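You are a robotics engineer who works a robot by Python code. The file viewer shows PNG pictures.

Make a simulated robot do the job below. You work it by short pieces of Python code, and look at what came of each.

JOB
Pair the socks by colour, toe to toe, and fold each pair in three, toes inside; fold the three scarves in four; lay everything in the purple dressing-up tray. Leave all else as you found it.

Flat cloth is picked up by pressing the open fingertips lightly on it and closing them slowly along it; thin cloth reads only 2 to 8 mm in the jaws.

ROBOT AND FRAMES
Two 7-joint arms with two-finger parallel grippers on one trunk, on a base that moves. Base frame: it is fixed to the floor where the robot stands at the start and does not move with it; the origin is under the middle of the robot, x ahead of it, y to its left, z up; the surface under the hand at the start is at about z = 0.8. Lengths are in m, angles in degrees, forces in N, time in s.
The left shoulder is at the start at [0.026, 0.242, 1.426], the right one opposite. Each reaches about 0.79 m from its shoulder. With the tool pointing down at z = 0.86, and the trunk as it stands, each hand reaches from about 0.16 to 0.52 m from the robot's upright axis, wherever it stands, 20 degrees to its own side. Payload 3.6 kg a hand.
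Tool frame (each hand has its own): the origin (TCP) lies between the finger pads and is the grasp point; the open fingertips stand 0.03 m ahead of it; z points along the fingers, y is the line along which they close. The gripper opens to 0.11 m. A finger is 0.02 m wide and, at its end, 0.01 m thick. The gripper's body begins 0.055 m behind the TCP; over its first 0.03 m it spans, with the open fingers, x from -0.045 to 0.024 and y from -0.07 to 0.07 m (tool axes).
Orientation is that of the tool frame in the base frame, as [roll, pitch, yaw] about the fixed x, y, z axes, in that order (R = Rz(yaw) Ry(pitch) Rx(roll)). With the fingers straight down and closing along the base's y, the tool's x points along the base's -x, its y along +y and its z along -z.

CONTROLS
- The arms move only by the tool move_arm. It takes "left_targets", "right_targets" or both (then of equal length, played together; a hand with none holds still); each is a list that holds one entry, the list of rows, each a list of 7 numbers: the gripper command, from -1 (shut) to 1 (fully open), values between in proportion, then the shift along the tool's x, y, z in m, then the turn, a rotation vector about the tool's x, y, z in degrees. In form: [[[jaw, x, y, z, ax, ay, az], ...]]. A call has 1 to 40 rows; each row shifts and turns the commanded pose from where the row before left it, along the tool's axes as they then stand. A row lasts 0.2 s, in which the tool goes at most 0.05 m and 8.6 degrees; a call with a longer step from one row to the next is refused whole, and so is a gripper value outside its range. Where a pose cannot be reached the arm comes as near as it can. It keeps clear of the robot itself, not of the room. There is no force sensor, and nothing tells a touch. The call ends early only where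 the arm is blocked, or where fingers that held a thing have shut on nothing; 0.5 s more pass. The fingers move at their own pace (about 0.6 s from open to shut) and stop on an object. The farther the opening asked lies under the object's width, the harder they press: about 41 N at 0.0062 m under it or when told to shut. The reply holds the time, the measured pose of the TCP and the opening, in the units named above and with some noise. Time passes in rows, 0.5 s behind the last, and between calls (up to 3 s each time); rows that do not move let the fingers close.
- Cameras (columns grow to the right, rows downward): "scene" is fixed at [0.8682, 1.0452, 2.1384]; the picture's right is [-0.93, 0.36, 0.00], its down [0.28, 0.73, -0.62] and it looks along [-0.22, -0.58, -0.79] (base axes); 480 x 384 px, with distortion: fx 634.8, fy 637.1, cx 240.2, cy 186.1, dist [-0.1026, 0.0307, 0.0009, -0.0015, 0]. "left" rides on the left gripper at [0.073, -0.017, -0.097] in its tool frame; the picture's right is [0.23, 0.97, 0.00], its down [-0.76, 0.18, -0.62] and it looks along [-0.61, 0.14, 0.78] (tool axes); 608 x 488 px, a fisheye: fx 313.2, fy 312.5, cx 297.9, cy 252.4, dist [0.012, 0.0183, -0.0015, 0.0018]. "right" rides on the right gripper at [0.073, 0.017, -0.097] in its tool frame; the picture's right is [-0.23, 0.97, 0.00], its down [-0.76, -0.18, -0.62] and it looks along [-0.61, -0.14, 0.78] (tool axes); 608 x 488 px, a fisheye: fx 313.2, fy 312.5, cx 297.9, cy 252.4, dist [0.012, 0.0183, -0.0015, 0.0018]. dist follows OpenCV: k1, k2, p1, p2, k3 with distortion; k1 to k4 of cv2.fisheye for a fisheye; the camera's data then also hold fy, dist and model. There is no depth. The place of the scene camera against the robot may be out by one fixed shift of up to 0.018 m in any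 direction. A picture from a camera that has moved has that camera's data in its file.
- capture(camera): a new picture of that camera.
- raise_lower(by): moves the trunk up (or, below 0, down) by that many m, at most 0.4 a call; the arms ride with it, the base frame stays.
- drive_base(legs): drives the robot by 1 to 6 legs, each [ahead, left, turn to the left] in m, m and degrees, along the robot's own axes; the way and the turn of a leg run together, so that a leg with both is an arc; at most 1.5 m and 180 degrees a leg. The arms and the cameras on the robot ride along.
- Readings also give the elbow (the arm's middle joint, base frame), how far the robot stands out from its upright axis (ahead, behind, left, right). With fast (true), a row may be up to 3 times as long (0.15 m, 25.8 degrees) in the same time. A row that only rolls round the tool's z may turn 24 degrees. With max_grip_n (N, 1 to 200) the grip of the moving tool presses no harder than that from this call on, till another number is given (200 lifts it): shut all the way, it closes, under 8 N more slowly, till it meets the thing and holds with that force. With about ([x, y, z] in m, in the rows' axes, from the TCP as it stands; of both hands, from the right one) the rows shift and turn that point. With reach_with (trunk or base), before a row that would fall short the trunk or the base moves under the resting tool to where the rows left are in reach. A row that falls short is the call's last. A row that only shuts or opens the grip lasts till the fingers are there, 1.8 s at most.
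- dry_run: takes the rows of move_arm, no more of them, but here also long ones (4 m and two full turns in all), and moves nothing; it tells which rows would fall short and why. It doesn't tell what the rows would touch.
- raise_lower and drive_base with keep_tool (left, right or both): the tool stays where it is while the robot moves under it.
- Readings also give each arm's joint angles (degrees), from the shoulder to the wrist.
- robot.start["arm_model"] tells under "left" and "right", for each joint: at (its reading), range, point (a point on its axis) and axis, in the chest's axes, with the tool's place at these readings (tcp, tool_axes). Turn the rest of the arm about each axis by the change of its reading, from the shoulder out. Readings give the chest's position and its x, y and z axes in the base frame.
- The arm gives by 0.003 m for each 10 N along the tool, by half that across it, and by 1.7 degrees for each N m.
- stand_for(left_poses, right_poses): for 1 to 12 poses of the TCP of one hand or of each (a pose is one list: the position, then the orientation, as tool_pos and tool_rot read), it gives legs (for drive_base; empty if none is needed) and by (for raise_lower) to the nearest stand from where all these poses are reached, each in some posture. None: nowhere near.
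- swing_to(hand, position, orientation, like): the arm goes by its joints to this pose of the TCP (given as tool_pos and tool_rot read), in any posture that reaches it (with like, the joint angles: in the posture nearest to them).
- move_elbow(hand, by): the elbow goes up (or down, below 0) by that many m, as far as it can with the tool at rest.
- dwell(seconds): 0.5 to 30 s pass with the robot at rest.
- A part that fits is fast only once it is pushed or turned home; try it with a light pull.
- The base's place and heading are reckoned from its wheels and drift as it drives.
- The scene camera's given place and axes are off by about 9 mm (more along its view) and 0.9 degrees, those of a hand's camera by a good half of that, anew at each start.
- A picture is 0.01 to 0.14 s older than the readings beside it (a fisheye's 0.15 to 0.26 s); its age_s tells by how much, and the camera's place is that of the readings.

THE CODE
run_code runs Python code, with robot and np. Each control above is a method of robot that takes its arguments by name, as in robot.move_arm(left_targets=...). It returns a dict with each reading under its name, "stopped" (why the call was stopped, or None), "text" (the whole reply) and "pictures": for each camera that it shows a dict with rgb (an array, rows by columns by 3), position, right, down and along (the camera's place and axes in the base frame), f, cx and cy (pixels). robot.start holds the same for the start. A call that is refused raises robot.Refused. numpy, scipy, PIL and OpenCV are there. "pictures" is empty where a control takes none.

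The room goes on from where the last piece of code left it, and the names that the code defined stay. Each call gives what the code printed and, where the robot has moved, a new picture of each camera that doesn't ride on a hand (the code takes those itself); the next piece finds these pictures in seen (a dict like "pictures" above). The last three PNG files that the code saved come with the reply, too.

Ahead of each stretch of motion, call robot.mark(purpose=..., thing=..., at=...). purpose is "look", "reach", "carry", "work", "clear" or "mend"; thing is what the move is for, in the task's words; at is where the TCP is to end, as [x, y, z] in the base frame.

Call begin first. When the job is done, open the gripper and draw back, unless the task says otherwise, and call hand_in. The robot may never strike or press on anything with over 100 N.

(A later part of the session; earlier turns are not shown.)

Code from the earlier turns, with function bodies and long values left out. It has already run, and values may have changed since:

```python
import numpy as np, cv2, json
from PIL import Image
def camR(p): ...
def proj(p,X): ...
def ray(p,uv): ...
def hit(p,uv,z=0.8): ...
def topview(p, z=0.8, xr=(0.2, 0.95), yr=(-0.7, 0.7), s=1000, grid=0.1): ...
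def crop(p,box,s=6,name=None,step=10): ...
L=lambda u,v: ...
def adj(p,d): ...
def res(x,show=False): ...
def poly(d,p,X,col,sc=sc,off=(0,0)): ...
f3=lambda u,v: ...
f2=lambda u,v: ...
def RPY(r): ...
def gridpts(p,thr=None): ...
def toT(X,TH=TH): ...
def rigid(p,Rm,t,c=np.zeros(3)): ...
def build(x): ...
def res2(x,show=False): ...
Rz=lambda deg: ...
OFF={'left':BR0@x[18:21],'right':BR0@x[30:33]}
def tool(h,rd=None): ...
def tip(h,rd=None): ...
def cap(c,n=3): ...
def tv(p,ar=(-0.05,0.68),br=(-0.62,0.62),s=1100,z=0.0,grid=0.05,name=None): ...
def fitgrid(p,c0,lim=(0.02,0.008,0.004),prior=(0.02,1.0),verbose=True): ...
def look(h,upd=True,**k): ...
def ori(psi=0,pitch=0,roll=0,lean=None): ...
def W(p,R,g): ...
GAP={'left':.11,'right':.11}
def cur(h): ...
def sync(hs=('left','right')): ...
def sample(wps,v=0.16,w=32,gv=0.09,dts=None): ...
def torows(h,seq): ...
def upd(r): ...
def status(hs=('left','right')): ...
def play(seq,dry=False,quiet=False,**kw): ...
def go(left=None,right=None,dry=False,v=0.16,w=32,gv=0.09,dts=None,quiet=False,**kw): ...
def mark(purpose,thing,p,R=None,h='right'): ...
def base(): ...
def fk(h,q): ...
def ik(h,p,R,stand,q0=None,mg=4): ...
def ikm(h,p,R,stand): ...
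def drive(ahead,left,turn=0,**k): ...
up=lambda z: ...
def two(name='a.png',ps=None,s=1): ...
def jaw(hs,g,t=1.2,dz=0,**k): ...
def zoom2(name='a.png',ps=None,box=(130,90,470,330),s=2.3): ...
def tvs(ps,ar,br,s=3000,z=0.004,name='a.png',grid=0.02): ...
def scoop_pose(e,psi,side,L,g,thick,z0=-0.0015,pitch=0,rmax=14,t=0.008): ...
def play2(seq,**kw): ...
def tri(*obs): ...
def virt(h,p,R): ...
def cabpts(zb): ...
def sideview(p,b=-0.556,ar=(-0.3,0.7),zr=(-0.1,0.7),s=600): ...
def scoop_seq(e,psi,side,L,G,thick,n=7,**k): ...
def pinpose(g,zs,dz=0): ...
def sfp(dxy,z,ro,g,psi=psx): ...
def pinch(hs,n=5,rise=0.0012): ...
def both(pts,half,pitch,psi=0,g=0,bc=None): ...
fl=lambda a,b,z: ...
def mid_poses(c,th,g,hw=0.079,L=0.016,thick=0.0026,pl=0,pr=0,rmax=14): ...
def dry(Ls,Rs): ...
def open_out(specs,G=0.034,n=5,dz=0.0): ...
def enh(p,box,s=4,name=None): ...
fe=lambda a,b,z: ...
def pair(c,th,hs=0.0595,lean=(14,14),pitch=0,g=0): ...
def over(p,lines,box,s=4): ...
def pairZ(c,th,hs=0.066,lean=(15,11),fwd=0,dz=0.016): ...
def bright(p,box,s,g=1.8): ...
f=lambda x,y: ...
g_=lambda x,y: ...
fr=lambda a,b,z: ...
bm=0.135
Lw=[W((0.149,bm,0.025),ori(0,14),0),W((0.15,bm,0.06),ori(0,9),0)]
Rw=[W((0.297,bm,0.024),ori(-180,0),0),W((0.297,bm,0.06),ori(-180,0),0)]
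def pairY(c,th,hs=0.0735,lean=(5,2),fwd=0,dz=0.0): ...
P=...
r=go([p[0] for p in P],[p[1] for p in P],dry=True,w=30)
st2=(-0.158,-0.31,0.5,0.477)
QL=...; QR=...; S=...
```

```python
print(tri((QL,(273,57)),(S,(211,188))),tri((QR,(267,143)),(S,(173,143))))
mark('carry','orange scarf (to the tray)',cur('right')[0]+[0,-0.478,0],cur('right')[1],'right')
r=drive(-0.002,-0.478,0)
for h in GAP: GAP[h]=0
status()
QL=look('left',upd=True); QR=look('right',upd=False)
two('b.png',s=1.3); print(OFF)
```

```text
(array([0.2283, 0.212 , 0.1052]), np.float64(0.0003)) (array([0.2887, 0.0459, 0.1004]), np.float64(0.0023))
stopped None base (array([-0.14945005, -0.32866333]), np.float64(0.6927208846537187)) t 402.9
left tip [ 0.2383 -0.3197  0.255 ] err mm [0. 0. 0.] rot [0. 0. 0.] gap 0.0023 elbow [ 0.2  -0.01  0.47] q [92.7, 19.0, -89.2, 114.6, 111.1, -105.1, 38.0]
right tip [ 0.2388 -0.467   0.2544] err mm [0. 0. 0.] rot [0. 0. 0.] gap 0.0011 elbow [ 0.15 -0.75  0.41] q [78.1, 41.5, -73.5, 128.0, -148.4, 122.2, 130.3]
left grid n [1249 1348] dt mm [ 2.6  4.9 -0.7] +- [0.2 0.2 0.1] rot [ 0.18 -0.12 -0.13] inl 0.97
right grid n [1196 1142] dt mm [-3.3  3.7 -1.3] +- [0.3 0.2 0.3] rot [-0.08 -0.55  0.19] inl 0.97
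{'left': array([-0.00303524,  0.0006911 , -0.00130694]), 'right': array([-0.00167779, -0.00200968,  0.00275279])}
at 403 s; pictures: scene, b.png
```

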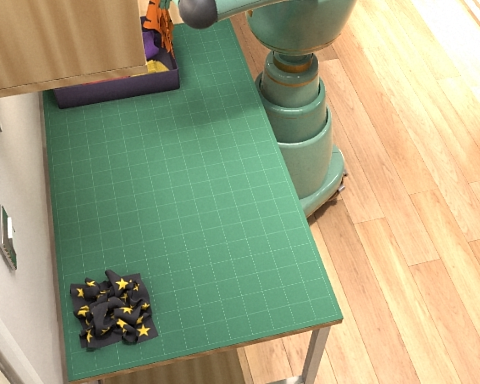

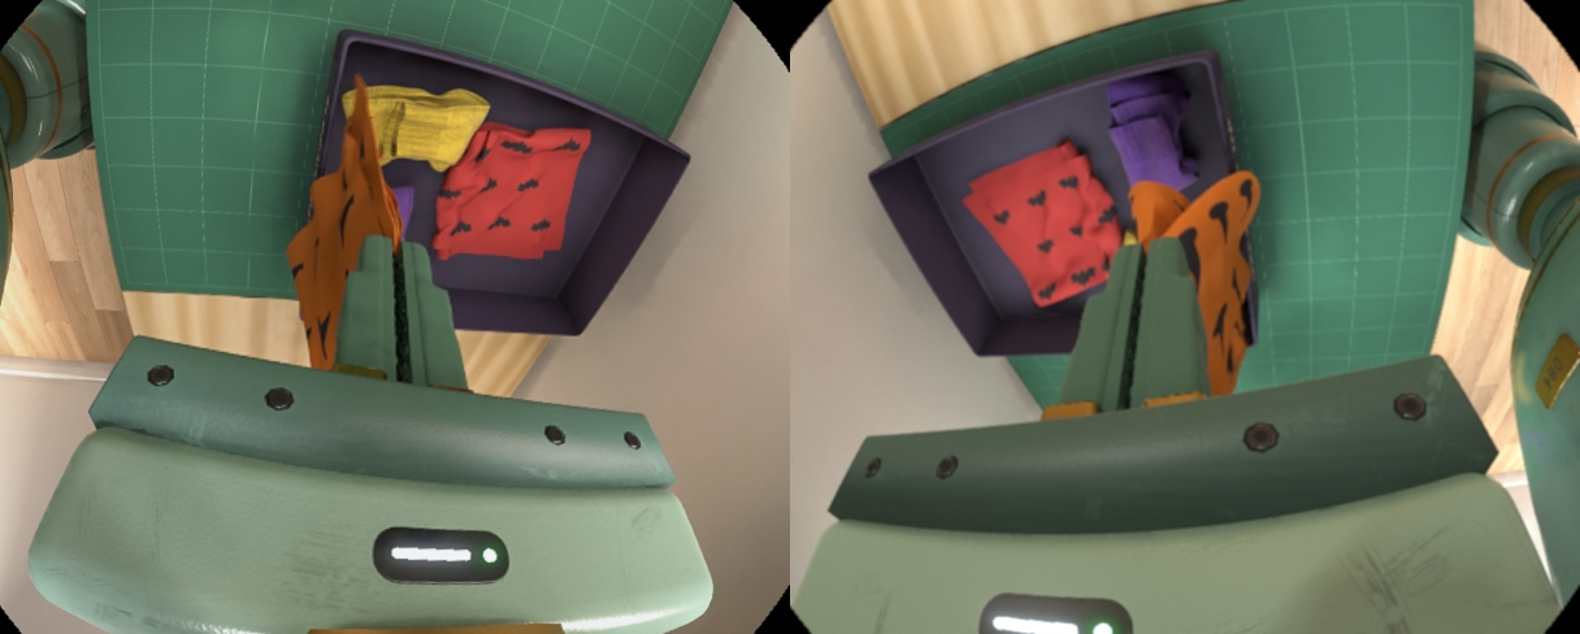

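```python
QR=look('right',upd=True)
bt=-0.394
P=[pairY((0.34,bt,0.243),-90,fwd=30,dz=0.006),pairY((0.46,bt,0.205),-90,fwd=42,dz=0.011),pairY((0.525,bt,0.182),-90,fwd=45,dz=0.012)]
r=go([p[0] for p in P],[p[1] for p in P],dry=True,w=28)
if 'every row' in r['text']:
    mark('carry','orange scarf (into the tray)',P[-1][1][0],P[-1][1][1],'right')
    go([p[0] for p in P],[p[1] for p in P],v=[0.13,0.12,0.07],w=28)
    QL=cap('left'); QR=cap('right')
    two('b.png',s=1.3)
```

```text
right grid n [1181 1132] dt mm [-3.3  3.8 -1.3] +- [0.3 0.2 0.3] rot [-0.11 -0.55  0.19] inl 0.96
12 rows: every row is in reach
t 407.3 rows 17
left tip [ 0.5252 -0.3198  0.1699] err mm [ 0.2  0.7 -0.1] rot [0.  0.2 0. ] gap 0.0021 elbow [ 0.2  -0.08  0.39] q [78.1, 5.4, -92.1, 61.8, 52.5, -64.3, 0.1]
right tip [ 0.5251 -0.4669  0.1821] err mm [0.1 0.6 0.1] rot [-0.2  0.2  0.1] gap 0.0011 elbow [ 0.18 -0.68  0.39] q [77.9, 27.5, -89.7, 78.5, -161.8, 64.7, 141.2]
at 408 s; pictures: scene, b.png
```

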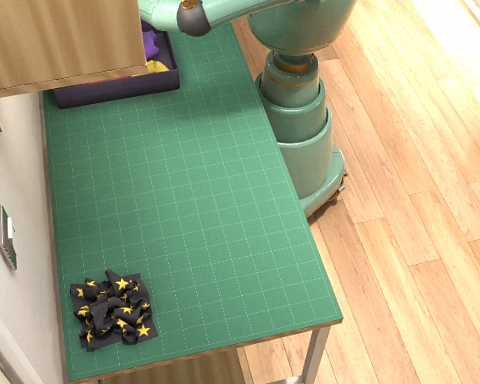

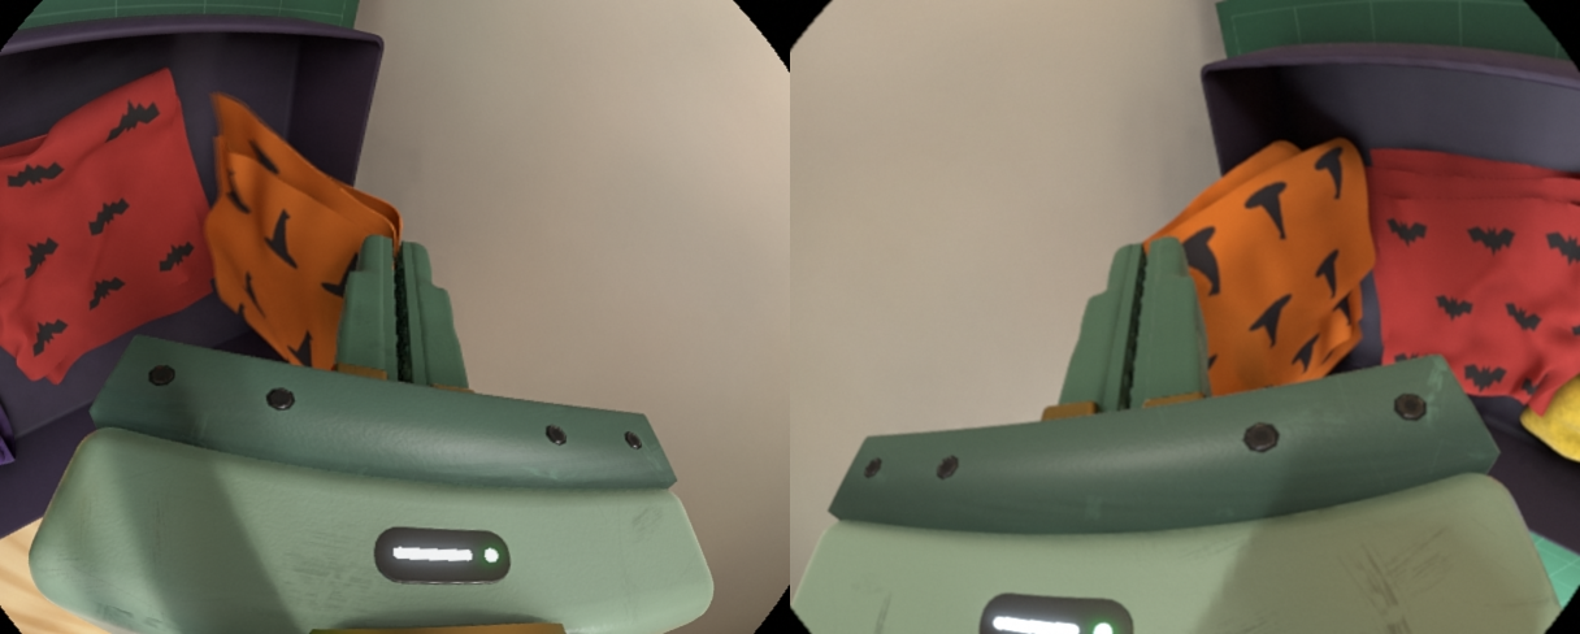

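```python
print(hit(QL,[f(213,93)],0.025),hit(QR,[g_(1350,142),g_(1285,141)],0.03))
spec=[(0.515,0.163,43,.012),(0.483,0.133,37,.012),(0.443,0.091,28,.011),(0.417,0.06,21,.008)]
P=[pairY((a,bt,z),-90,fwd=fw,dz=dz) for a,z,fw,dz in spec]
r=go([p[0] for p in P],[p[1] for p in P],dry=True,w=25)
if 'every row' in r['text']:
    mark('carry','orange scarf (lay it in the tray)',P[-1][1][0],P[-1][1][1],'right')
    go([p[0] for p in P],[p[1] for p in P],v=0.08,w=25)
    QL=cap('left'); QR=cap('right')
    two('b.png',s=1.3)
```

```text
[[ 0.51404547 -0.2911868   0.025     ]] [[ 0.51971131 -0.46401598  0.03      ]
 [ 0.56502697 -0.46032403  0.03      ]]
8 rows: every row is in reach
t 410.8 rows 12
left tip [ 0.4167 -0.3201  0.0514] err mm [-0.3  0.4 -0.6] rot [ 0.1 -0.2 -0.2] gap 0.0021 elbow [ 0.18 -0.08  0.34] q [69.9, 6.3, -92.9, 63.8, 71.9, -71.2, -4.0]
right tip [ 0.417  -0.4664  0.0599] err mm [-0.   1.1 -0.1] rot [-0.   0.1  0.2] gap 0.0011 elbow [ 0.17 -0.68  0.36] q [70.9, 27.9, -93.1, 79.8, -147.1, 71.1, 133.7]
at 411 s; pictures: scene, b.png
```

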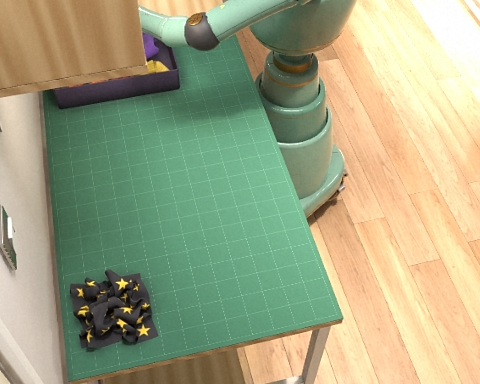

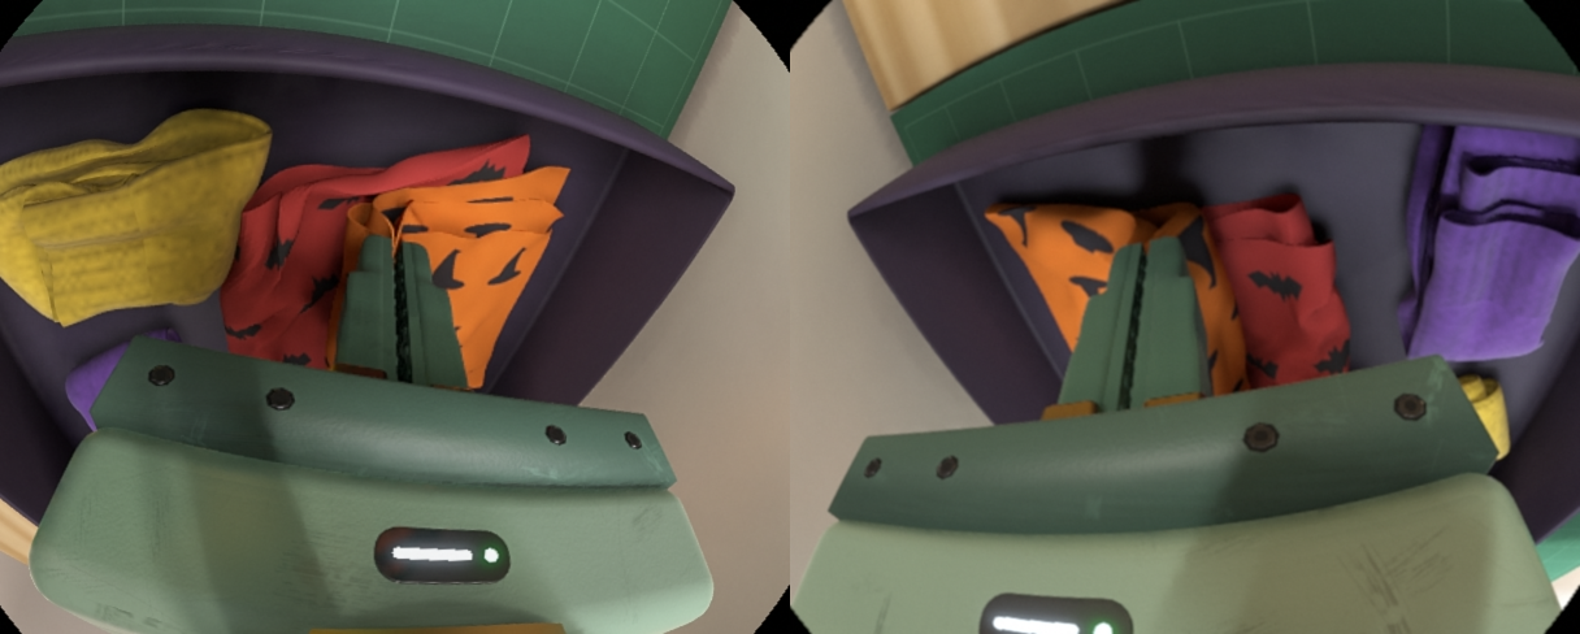

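```python
eL=hit(QL,[f(570,168),f(563,215),f(550,235)],0.016); eR=hit(QR,[g_(986,212)],0.016); print(eL,eR,hit(QL,[f(480,385)],0.016))
aL_=float(eL[0][0]-0.146); aR_=float(eR[0][0]-0.158); print(aL_,aR_)
aL_=min(max(aL_,0.385),0.41); aR_=min(max(aR_,0.385),0.41)
p0=pairY((0.40,bt,0.04),-90,fwd=18,dz=0.003); 
wl=W((aL_,p0[0][0][1],0.036),p0[0][1],0); wr=W((aR_,p0[1][0][1],0.038),p0[1][1],0)
mark('carry','orange scarf (lay it in the tray)',wr[0],wr[1],'right')
go([wl],[wr],v=0.05)
QL=cap('left'); QR=cap('right')
two('b.png',s=1.3)
```

```text
[[ 0.5240337  -0.28311436  0.016     ]
 [ 0.5366399  -0.31251084  0.016     ]
 [ 0.53430952 -0.32712586  0.016     ]] [[ 0.54248067 -0.47738695  0.016     ]] [[ 0.54983892 -0.47611893  0.016     ]]
0.37803369568946643 0.3844806734369123
t 412.5 rows 6
left tip [ 0.3854 -0.3204  0.0355] err mm [ 0.4  0.1 -0.5] rot [-0.1 -0.2 -0.2] gap 0.0021 elbow [ 0.18 -0.07  0.33] q [68.0, 8.1, -93.6, 68.8, 72.0, -73.2, -0.2]
right tip [ 0.3851 -0.4668  0.0381] err mm [0.1 0.7 0.1] rot [-0.   0.3  0.2] gap 0.0011 elbow [ 0.16 -0.69  0.35] q [68.5, 29.3, -94.0, 83.2, -148.0, 72.2, 135.4]
at 412 s; pictures: scene, b.png
```

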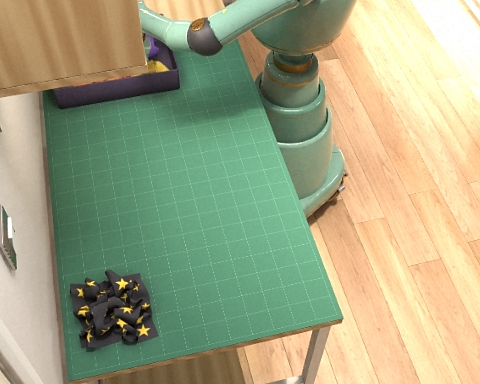

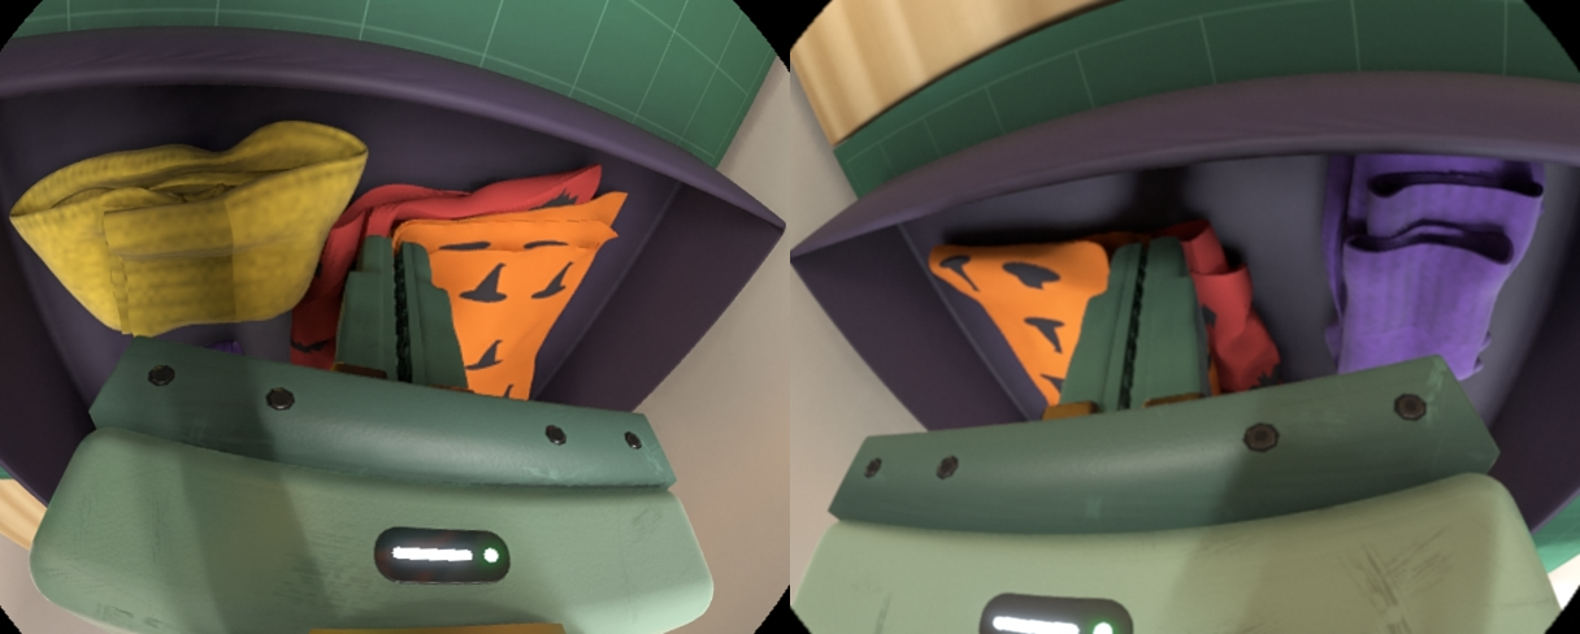

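```python
mark('clear','orange scarf (let go in the tray)',(0.36,-0.47,0.13),cur('right')[1],'right')
play(open_out({'left':+1,'right':-1},G=0.022,n=4,dz=0.006))
Q0L=cap('left'); Q0R=cap('right'); two('a.png',[Q0L,Q0R],1.0)
pl,Rl,gl=cur('left'); pr,Rr,gr=cur('right')
Lw=[W(pl+[-0.014,0.002,0.022],Rl,gl),W((0.365,-0.315,0.125),ori(-88,5,0,lean=(12,0)),0.035)]
Rw=[W(pr+[-0.014,-0.002,0.022],Rr,gr),W((0.365,-0.475,0.125),ori(-266,3,0,lean=(12,0)),0.035)]
go(Lw,Rw,v=[0.05,0.12])
QL=cap('left'); QR=cap('right')
two('b.png',s=1.3); tvs([QL,QR],(0.33,0.59),(-0.53,-0.25),2600,0.022,'c.png',0.02)
```

```text
t 413.6 rows 4
left tip [ 0.375  -0.3197  0.0413] err mm [ 0.   0.8 -0.7] rot [-0.1 -0.2 -0.2] gap 0.022 elbow [ 0.18 -0.06  0.34] q [68.1, 9.5, -93.9, 72.7, 71.8, -75.0, 2.8]
right tip [ 0.375  -0.4668  0.0443] err mm [0.  0.7 0.3] rot [-0.1  0.3  0.2] gap 0.0222 elbow [ 0.16 -0.7   0.36] q [69.6, 30.6, -95.5, 86.7, -148.5, 72.9, 137.7]
t 416.1 rows 7
left tip [ 0.3649 -0.3149  0.1249] err mm [-0.1  0.1 -0.1] rot [ 0.1 -0.2  0.1] gap 0.0352 elbow [ 0.19 -0.04  0.38] q [76.4, 12.9, -89.6, 81.3, 89.4, -88.9, 8.0]
right tip [ 0.3656 -0.4749  0.1247] err mm [ 0.6  0.1 -0.3] rot [ 0.1  0.1 -0.2] gap 0.0346 elbow [ 0.16 -0.72  0.4 ] q [79.0, 35.2, -93.7, 94.1, -137.3, 83.4, 125.4]
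at 416 s; pictures: scene, a.png, b.png, c.png
```

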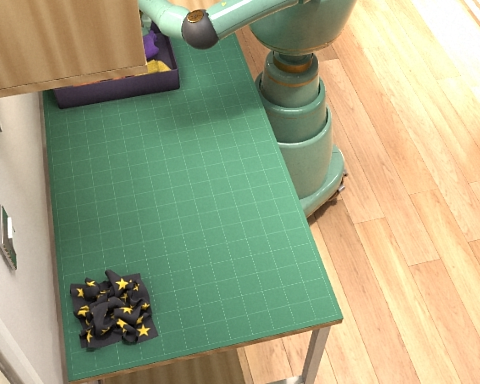

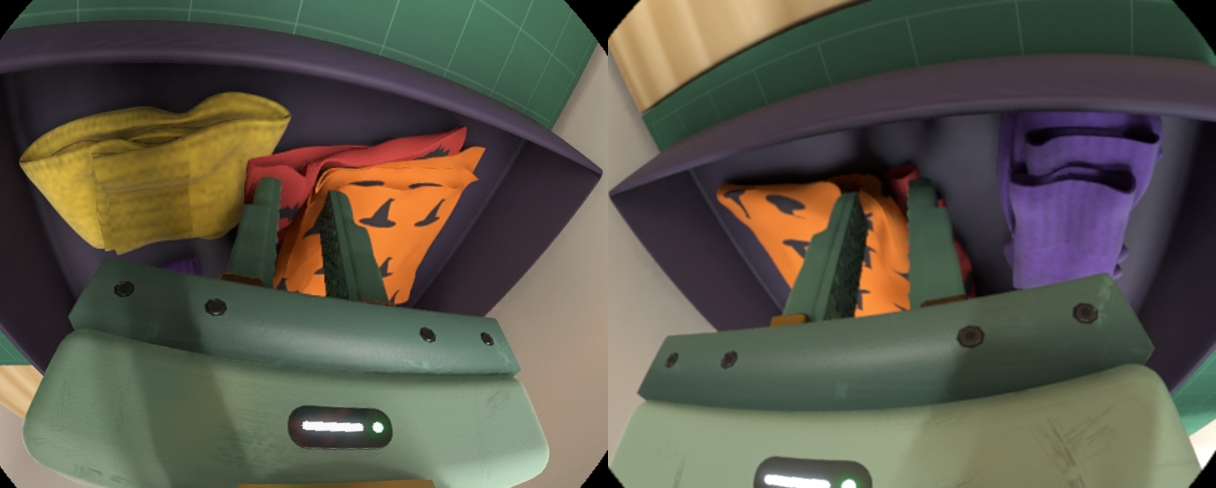

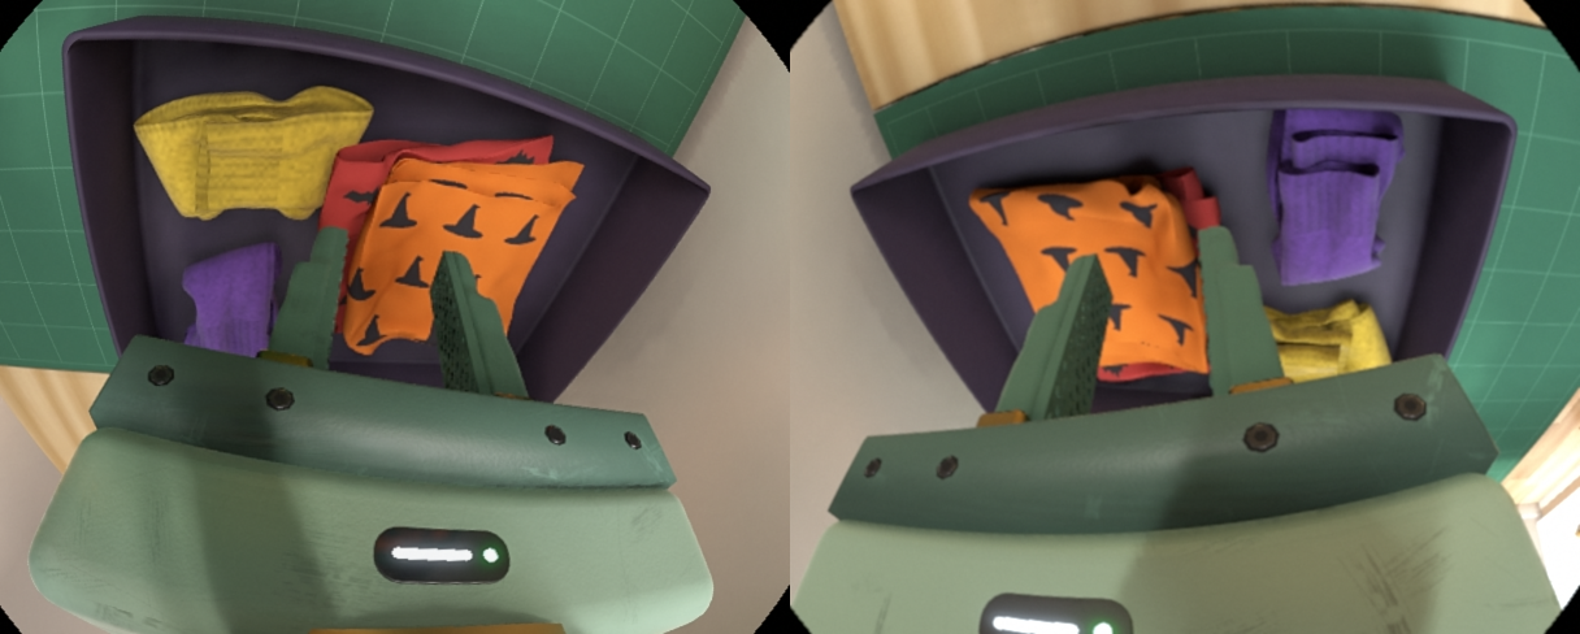

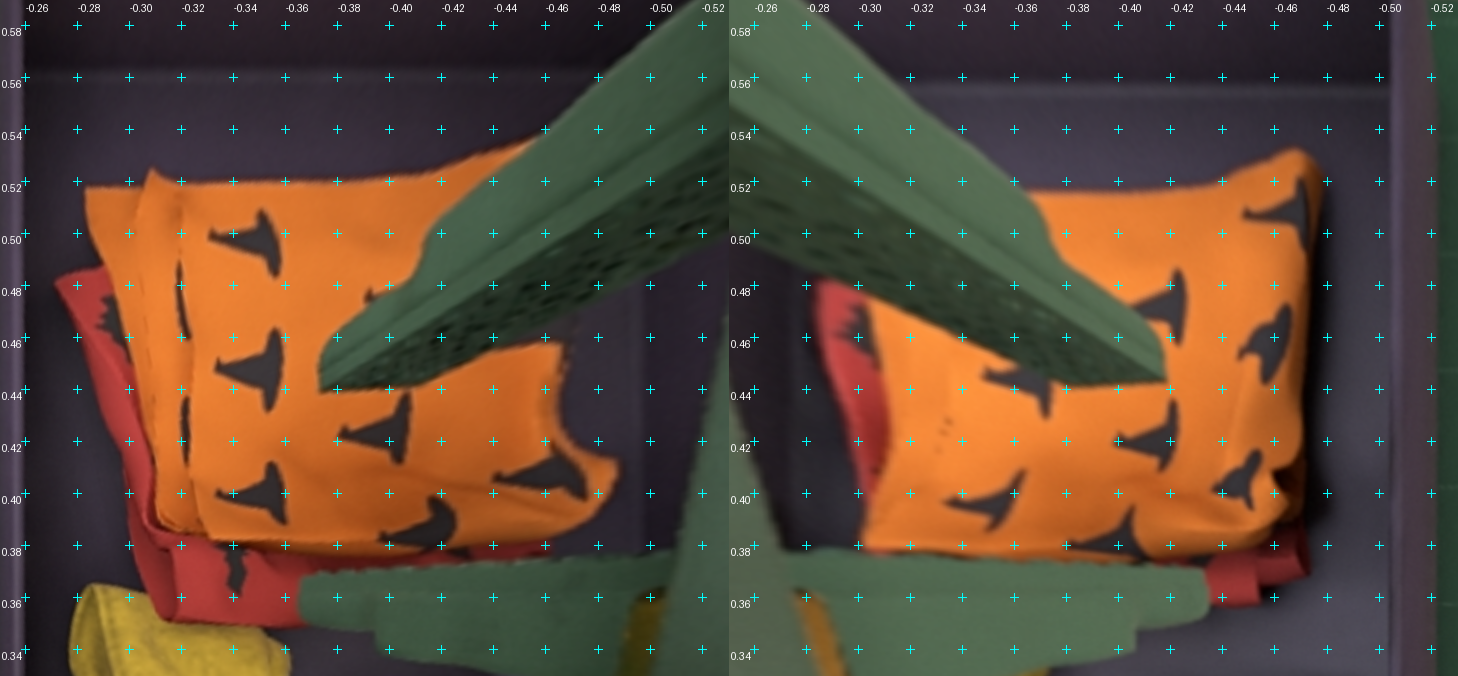

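```python
st3=(-0.162,0.305,0.5,0.477)
for ln in (20,25,30,35):
    print(ln,ik('right',(0.455,0.36,0.004),ori(-180,0,0,lean=(ln,15)),st3,[75,0,-115,45,-120,55,45])[:2], ik('left',(0.445,0.485,0.004),ori(0,ln),st3,[75,10,-110,50,88,-60,75])[:2])
Lw=[W((0.37,-0.25,0.135),ori(-44,2,0,lean=(14,0)),0.035),W((0.378,-0.165,0.125),ori(0,0,0,lean=(16,0)),0.035)]
Rw=[W((0.36,-0.44,0.135),ori(-223,1,0,lean=(15,0)),0.035),W((0.355,-0.375,0.125),ori(-180,0,0,lean=(18,8)),0.035)]
r=go(Lw,Rw,dry=True,w=40)
if 'every row' in r['text']:
    mark('reach','black scarf',(0.378,0.465,0.125),Lw[-1][1],'left')
    go(Lw,Rw,w=40)
    r=drive(-0.003,0.622,0)
    status()
    QL=look('left'); QR=look('right')
    two('b.png',s=1.3); S=cap('scene',5)
    tvs([QL,QR,S],(0.39,0.62),(0.29,0.54),2100,0.003,'a.png',0.02)
```

```text
20 (array([  63.,  -19.,  -92.,   12., -126.,   48.,   28.]), 32.3) (array([  70.,   14., -108.,   45.,   88.,  -51.,   57.]), 0.0)
25 (array([  62.,  -19.,  -92.,   12., -130.,   44.,   32.]), 23.0) (array([  71.,   17., -112.,   52.,   78.,  -46.,   68.]), 0.0)
30 (array([  60.,  -19.,  -92.,   12., -134.,   40.,   38.]), 14.5) (array([  70.,   19., -113.,   58.,   65.,  -43.,   78.]), 0.0)
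35 (array([  59.,  -19.,  -93.,   13., -139.,   36.,   44.]), 7.0) (array([  68.,   21., -110.,   61.,   51.,  -44.,   88.]), 0.0)
13 rows: every row is in reach
t 419.1 rows 13
left tip [ 0.3777 -0.1642  0.1241] err mm [-0.3  0.8 -0.9] rot [ 0.  -0.  -0.3] gap 0.0352 elbow [0.16 0.07 0.39] q [75.4, 33.9, -88.8, 93.9, 84.8, -88.2, 89.6]
right tip [ 0.3553 -0.3744  0.1247] err mm [ 0.3  0.6 -0.3] rot [-0.4  0.3 -0. ] gap 0.0346 elbow [ 0.2  -0.64  0.44] q [90.1, 18.5, -110.9, 93.4, -136.1, 74.6, 64.7]
stopped None base (array([-0.16313149,  0.30975086]), np.float64(1.592720884653719)) t 423.3
left tip [0.3584 0.4796 0.1242] err mm [0. 0. 0.] rot [0. 0. 0.] gap 0.0352 elbow [0.13 0.71 0.39] q [75.4, 33.8, -88.8, 93.9, 84.8, -88.2, 89.6]
right tip [0.3392 0.269  0.1246] err mm [0. 0. 0.] rot [0. 0. 0.] gap 0.0346 elbow [0.19 0.   0.44] q [90.1, 18.6, -110.8, 93.4, -136.1, 74.6, 64.7]
left grid n [1537 1553] dt mm [ -0.6 -11.2  -1.6] +- [0.1 0.1 0.1] rot [ 0.37 -0.24 -0.11] inl 0.94
right grid n [2906 2945] dt mm [ 3.5 -9.   0.4] +- [0.1 0.1 0. ] rot [ 0.07 -0.52  0.15] inl 0.89
at 423 s; pictures: scene, b.png, a.png
```

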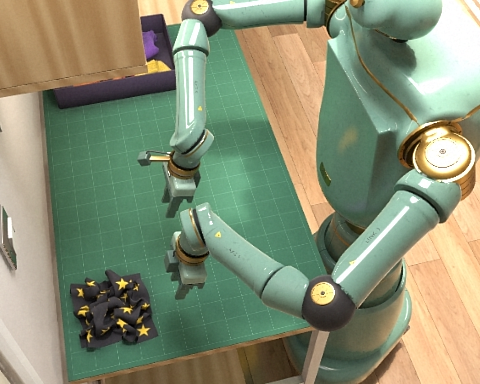

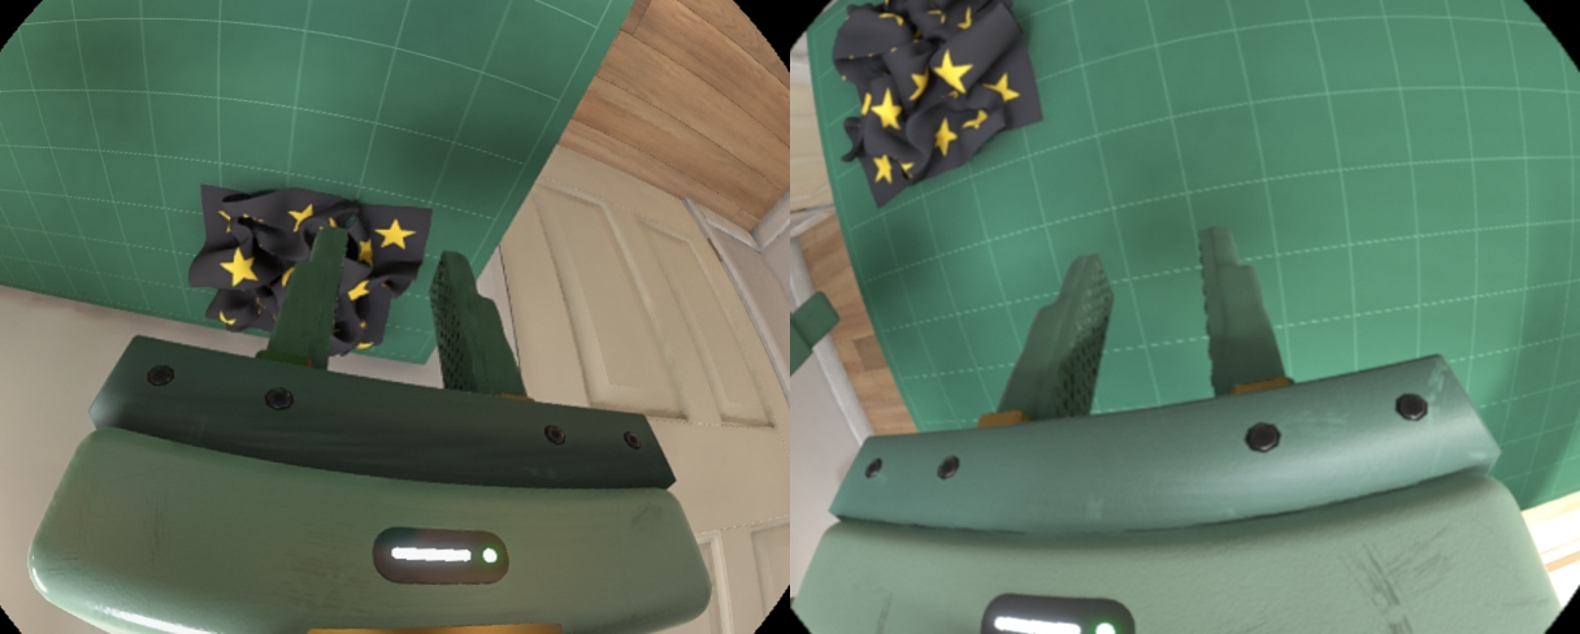

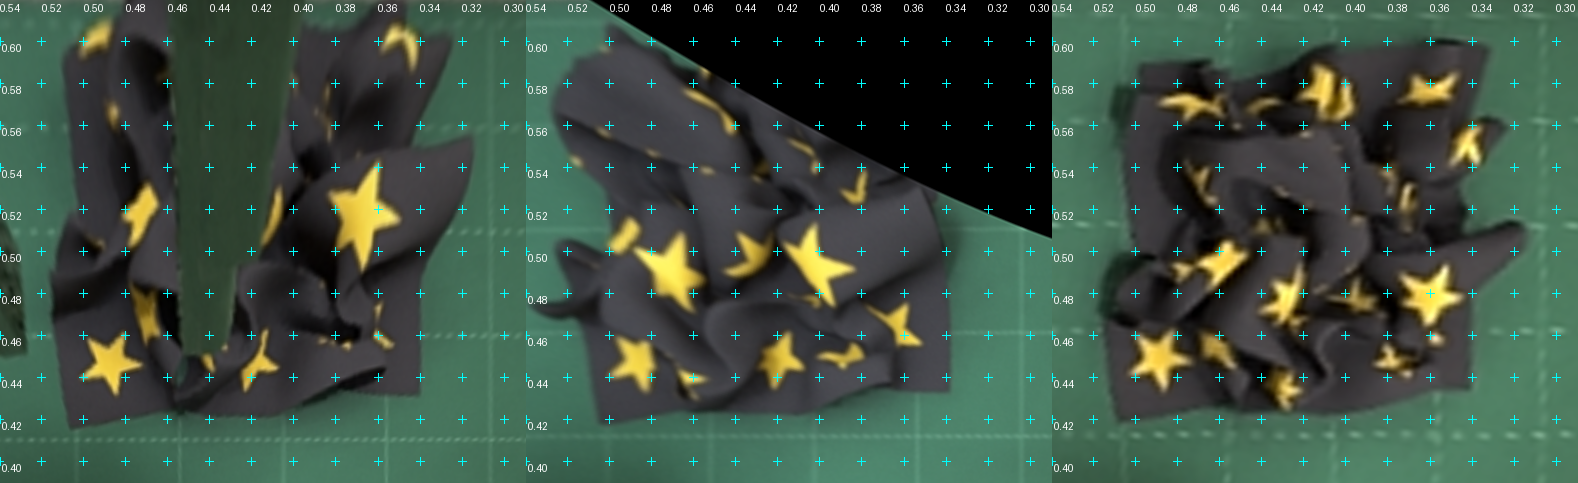

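```python
Image.fromarray(bright(QL,(140,120,350,280),5,2.2)).save('a.png'); Image.fromarray(bright(QR,(20,0,220,180),5,2.2)).save('b.png')
for ln in (24,28,32,36):
    Rr_=ori(-180,0,0,lean=(ln,0))
    print(ln); go(None,[W((0.42,0.31,0.05),Rr_,0.035),W((0.448,0.329,0.005),Rr_,0.035)],dry=True)
```

```text
24
8 rows: right hand would fall short: row 8 (row 8: the arm is stretched; short by 0.003 m and 0.0 degrees; the last pose is in reach with the trunk moved by -0.1 m; with reach_with the robot looks for a place from which the rows are in reach)
28
8 rows: every row is in reach
32
8 rows: every row is in reach
36
8 rows: every row is in reach
at 423 s; pictures: scene, a.png, b.png
```

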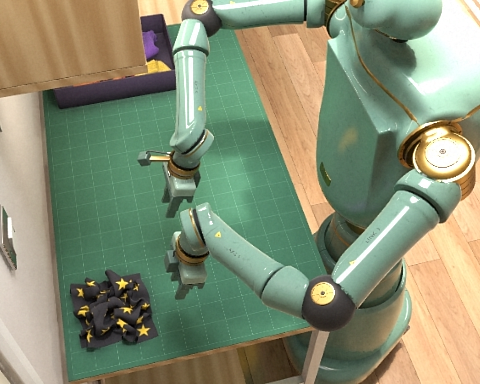

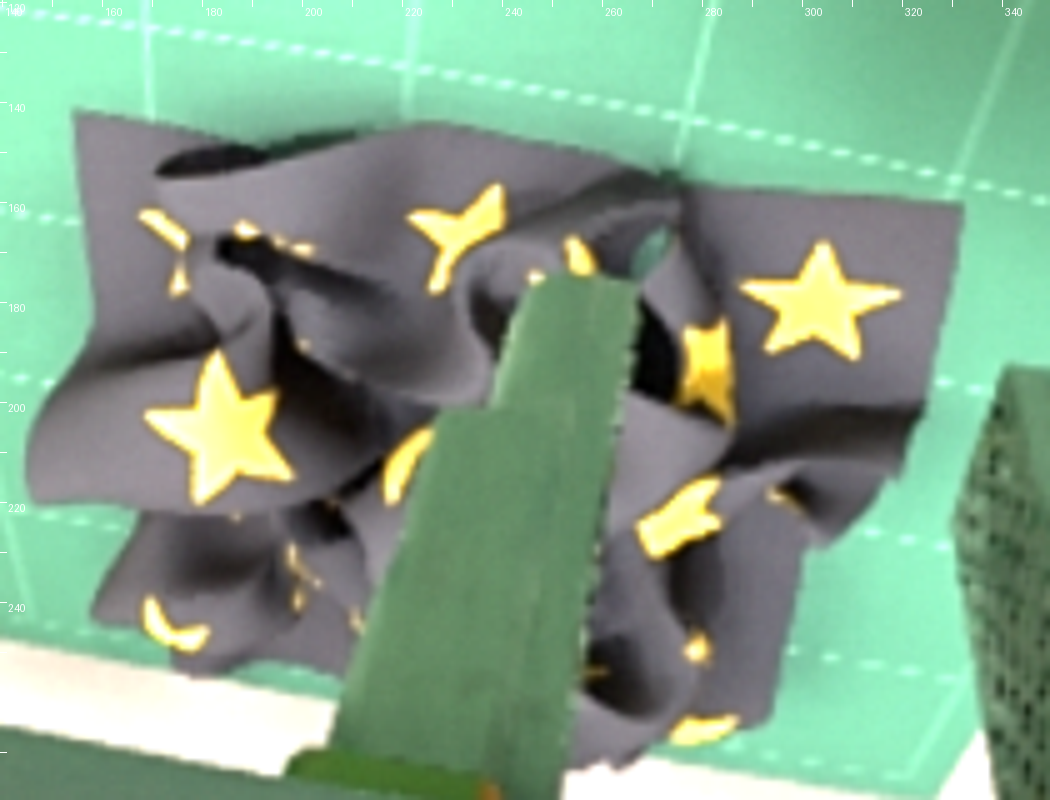

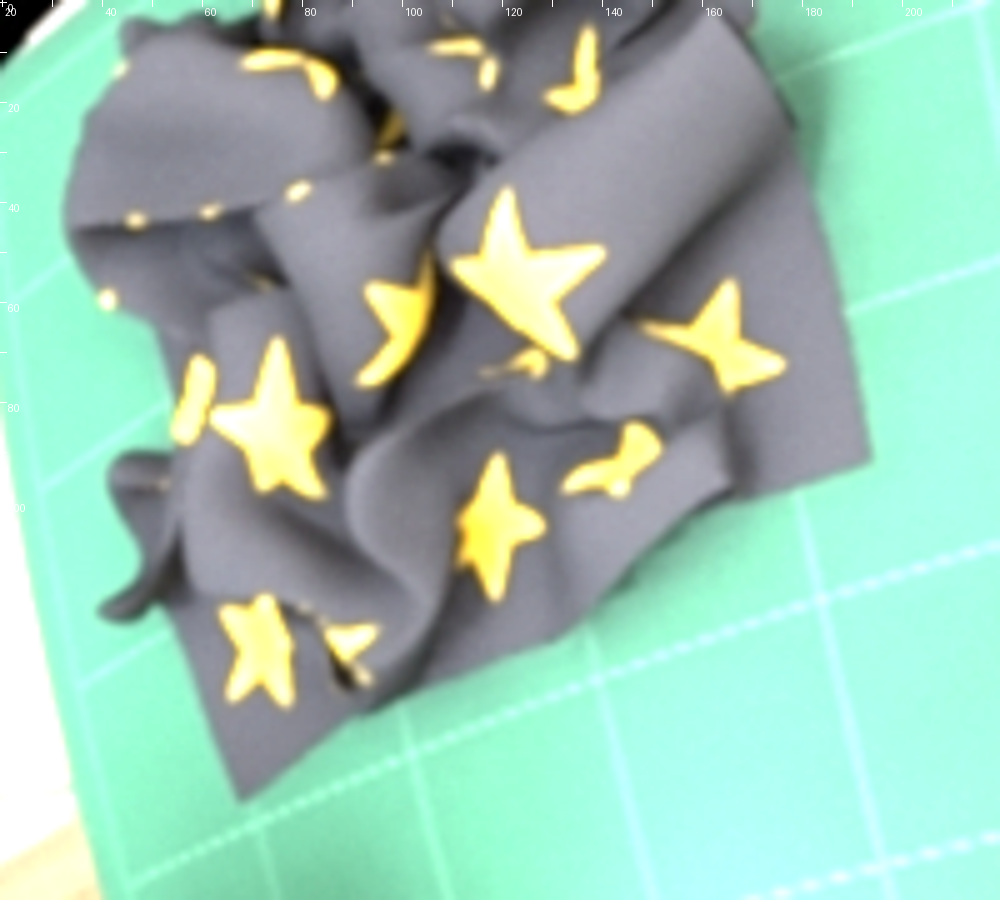

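```python
RRo=ori(-180,0,3,lean=(29,0)); g=0.035
fr=lambda a,b,z:W(np.array([a,b,z])+RRo[:,1]*(g/2+0.004),RRo,g)   # by the middle of the fingertip on the +b side (tool -y)
RLo=ori(6,20)
Lw=[W((0.40,0.50,0.07),ori(3,18),0.034),W((0.428,0.502,0.035),RLo,0.033)]
Rw=[W((0.40,0.305,0.07),ori(-180,0,2,lean=(25,0)),g),fr(0.441,0.349,0.022)]
r=go(Lw,Rw,dry=True)
if 'every row' in r['text']:
    mark('reach','black scarf (near right corner)',fr(0.449,0.35,0.005)[0],RRo,'right')
    go(Lw,Rw,v=[0.13,0.09])
    QL=look('left'); QR=look('right')
    two('b.png',s=1.3)
    tvs([QL,QR],(0.39,0.51),(0.30,0.53),3300,0.002,'a.png',0.02)
```

```text
7 rows: every row is in reach
t 425.5 rows 9
left tip [0.4281 0.5029 0.0349] err mm [ 0.1  0.9 -0.1] rot [ 0.2 -0.1  0.1] gap 0.0321 elbow [0.14 0.67 0.34] q [67.1, 25.2, -86.9, 66.0, 72.4, -69.8, 74.0]
right tip [0.4401 0.3285 0.0233] err mm [-0.3  1.   0.3] rot [ 0.2  0.  -0.1] gap 0.0346 elbow [0.16 0.16 0.35] q [71.6, -10.1, -111.3, 37.5, -139.7, 59.7, 56.6]
left grid n [571 609] dt mm [-0.1 -3.4  0.1] +- [0.  0.  0.1] rot [ 0.82  0.22 -0.28] inl 0.96
right grid n [1391 1377] dt mm [ 0.5 -0.8  0.7] +- [0. 0. 0.] rot [ 0.32 -0.54  0.21] inl 0.95
at 425 s; pictures: scene, b.png, a.png
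```

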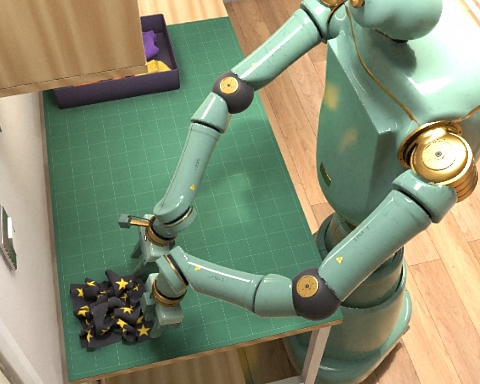

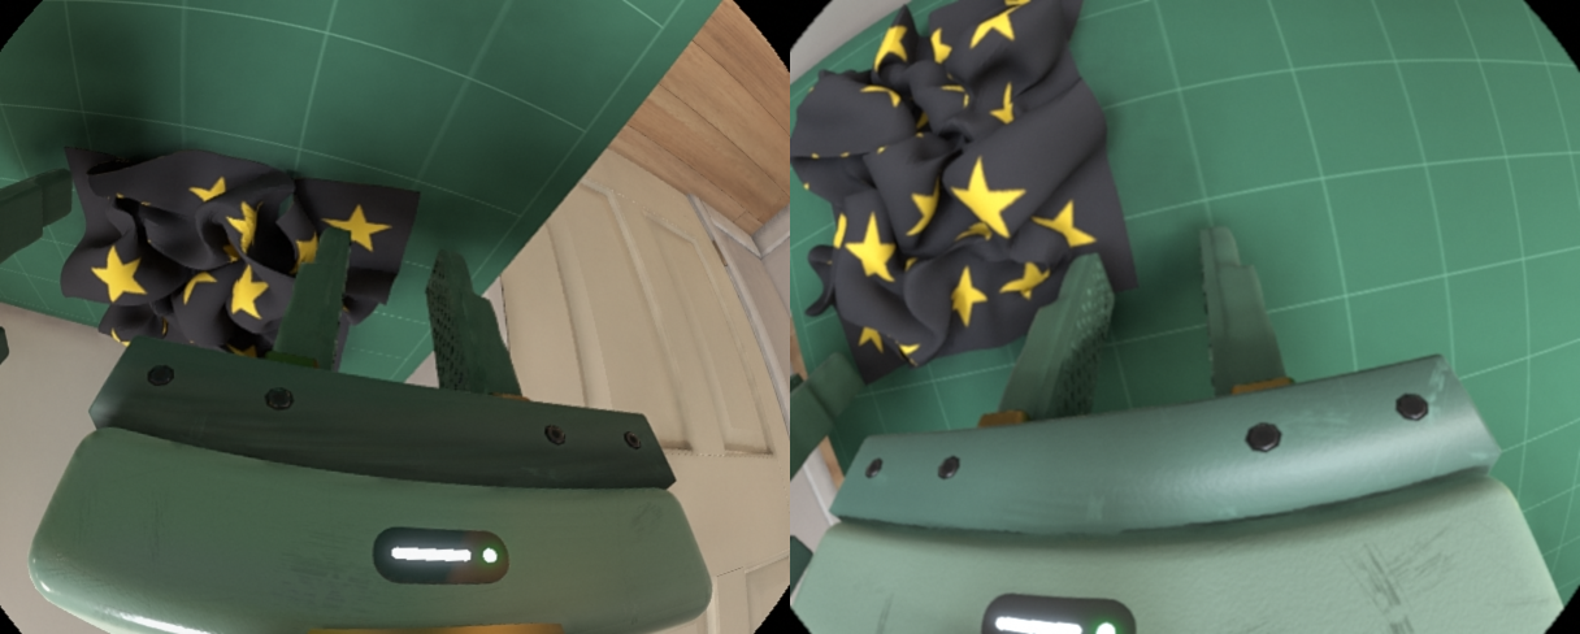

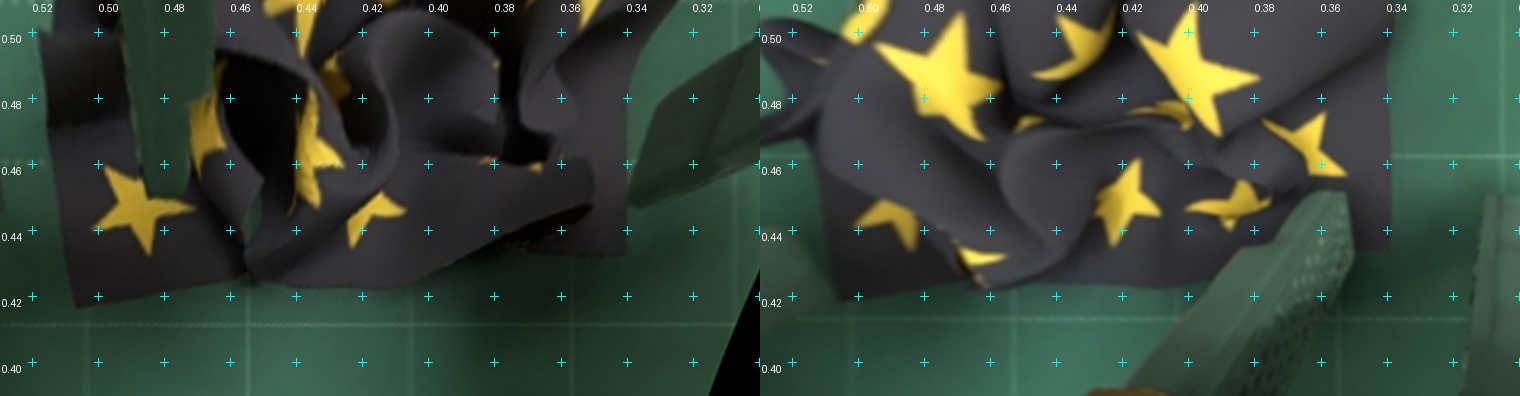

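```python
RLo=ori(9,20); gl=0.034
Rw=[fr(0.450,0.349,0.005),fr(0.441,0.331,0.005),fr(0.430,0.308,0.005),fr(0.430,0.309,0.016),W((0.426,0.314,0.024),ori(-180,0,0,lean=(25,0)),0.035)]
Lw=[W((0.429,0.502,0.033),RLo,gl),W((0.431,0.498,0.029),RLo,gl),W((0.435,0.489,0.02),RLo,gl),W((0.439,0.486,0.01),RLo,gl),W((0.4405,0.486,0.0035),RLo,gl)]
r=go(Lw,Rw,dry=True)
if 'every row' in r['text']:
    mark('work','black scarf (draw the right corner out)',Rw[2][0],RRo,'right')
    go(Lw,Rw,v=[0.04,0.05,0.05,0.04,0.05])
    QL=look('left',upd=False); QR=look('right')
    Image.fromarray(np.hstack([bright(QL,(150,90,450,330),2,2),bright(QR,(150,90,450,330),2,2)])).save('b.png')
    tvs([QR],(0.38,0.50),(0.26,0.40),5500,0.002,'a.png',0.02)
```

```text
6 rows: every row is in reach
t 428.7 rows 13
left tip [0.4405 0.4867 0.0064] err mm [-0.   0.7  2.9] rot [ 0.4 -0.1 -0.1] gap 0.0319 elbow [0.14 0.63 0.33] q [65.0, 17.9, -86.3, 53.6, 70.7, -65.6, 72.0]
right tip [0.4252 0.3152 0.024 ] err mm [-0.8  1.2  0. ] rot [-0.1  0.2 -0.2] gap 0.0346 elbow [0.17 0.12 0.36] q [73.5, -3.6, -110.3, 47.9, -137.7, 60.4, 56.6]
left grid n [527 659] dt mm [ 0.2 -0.8 -0.1] +- [0.  0.  0.1] rot [ 0.5  -0.06 -0.24] inl 0.91
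right grid n [1419 1434] dt mm [-0.2 -1.2  0.4] +- [0. 0. 0.] rot [ 0.31 -0.58  0.19] inl 0.91
at 429 s; pictures: scene, b.png, a.png
```

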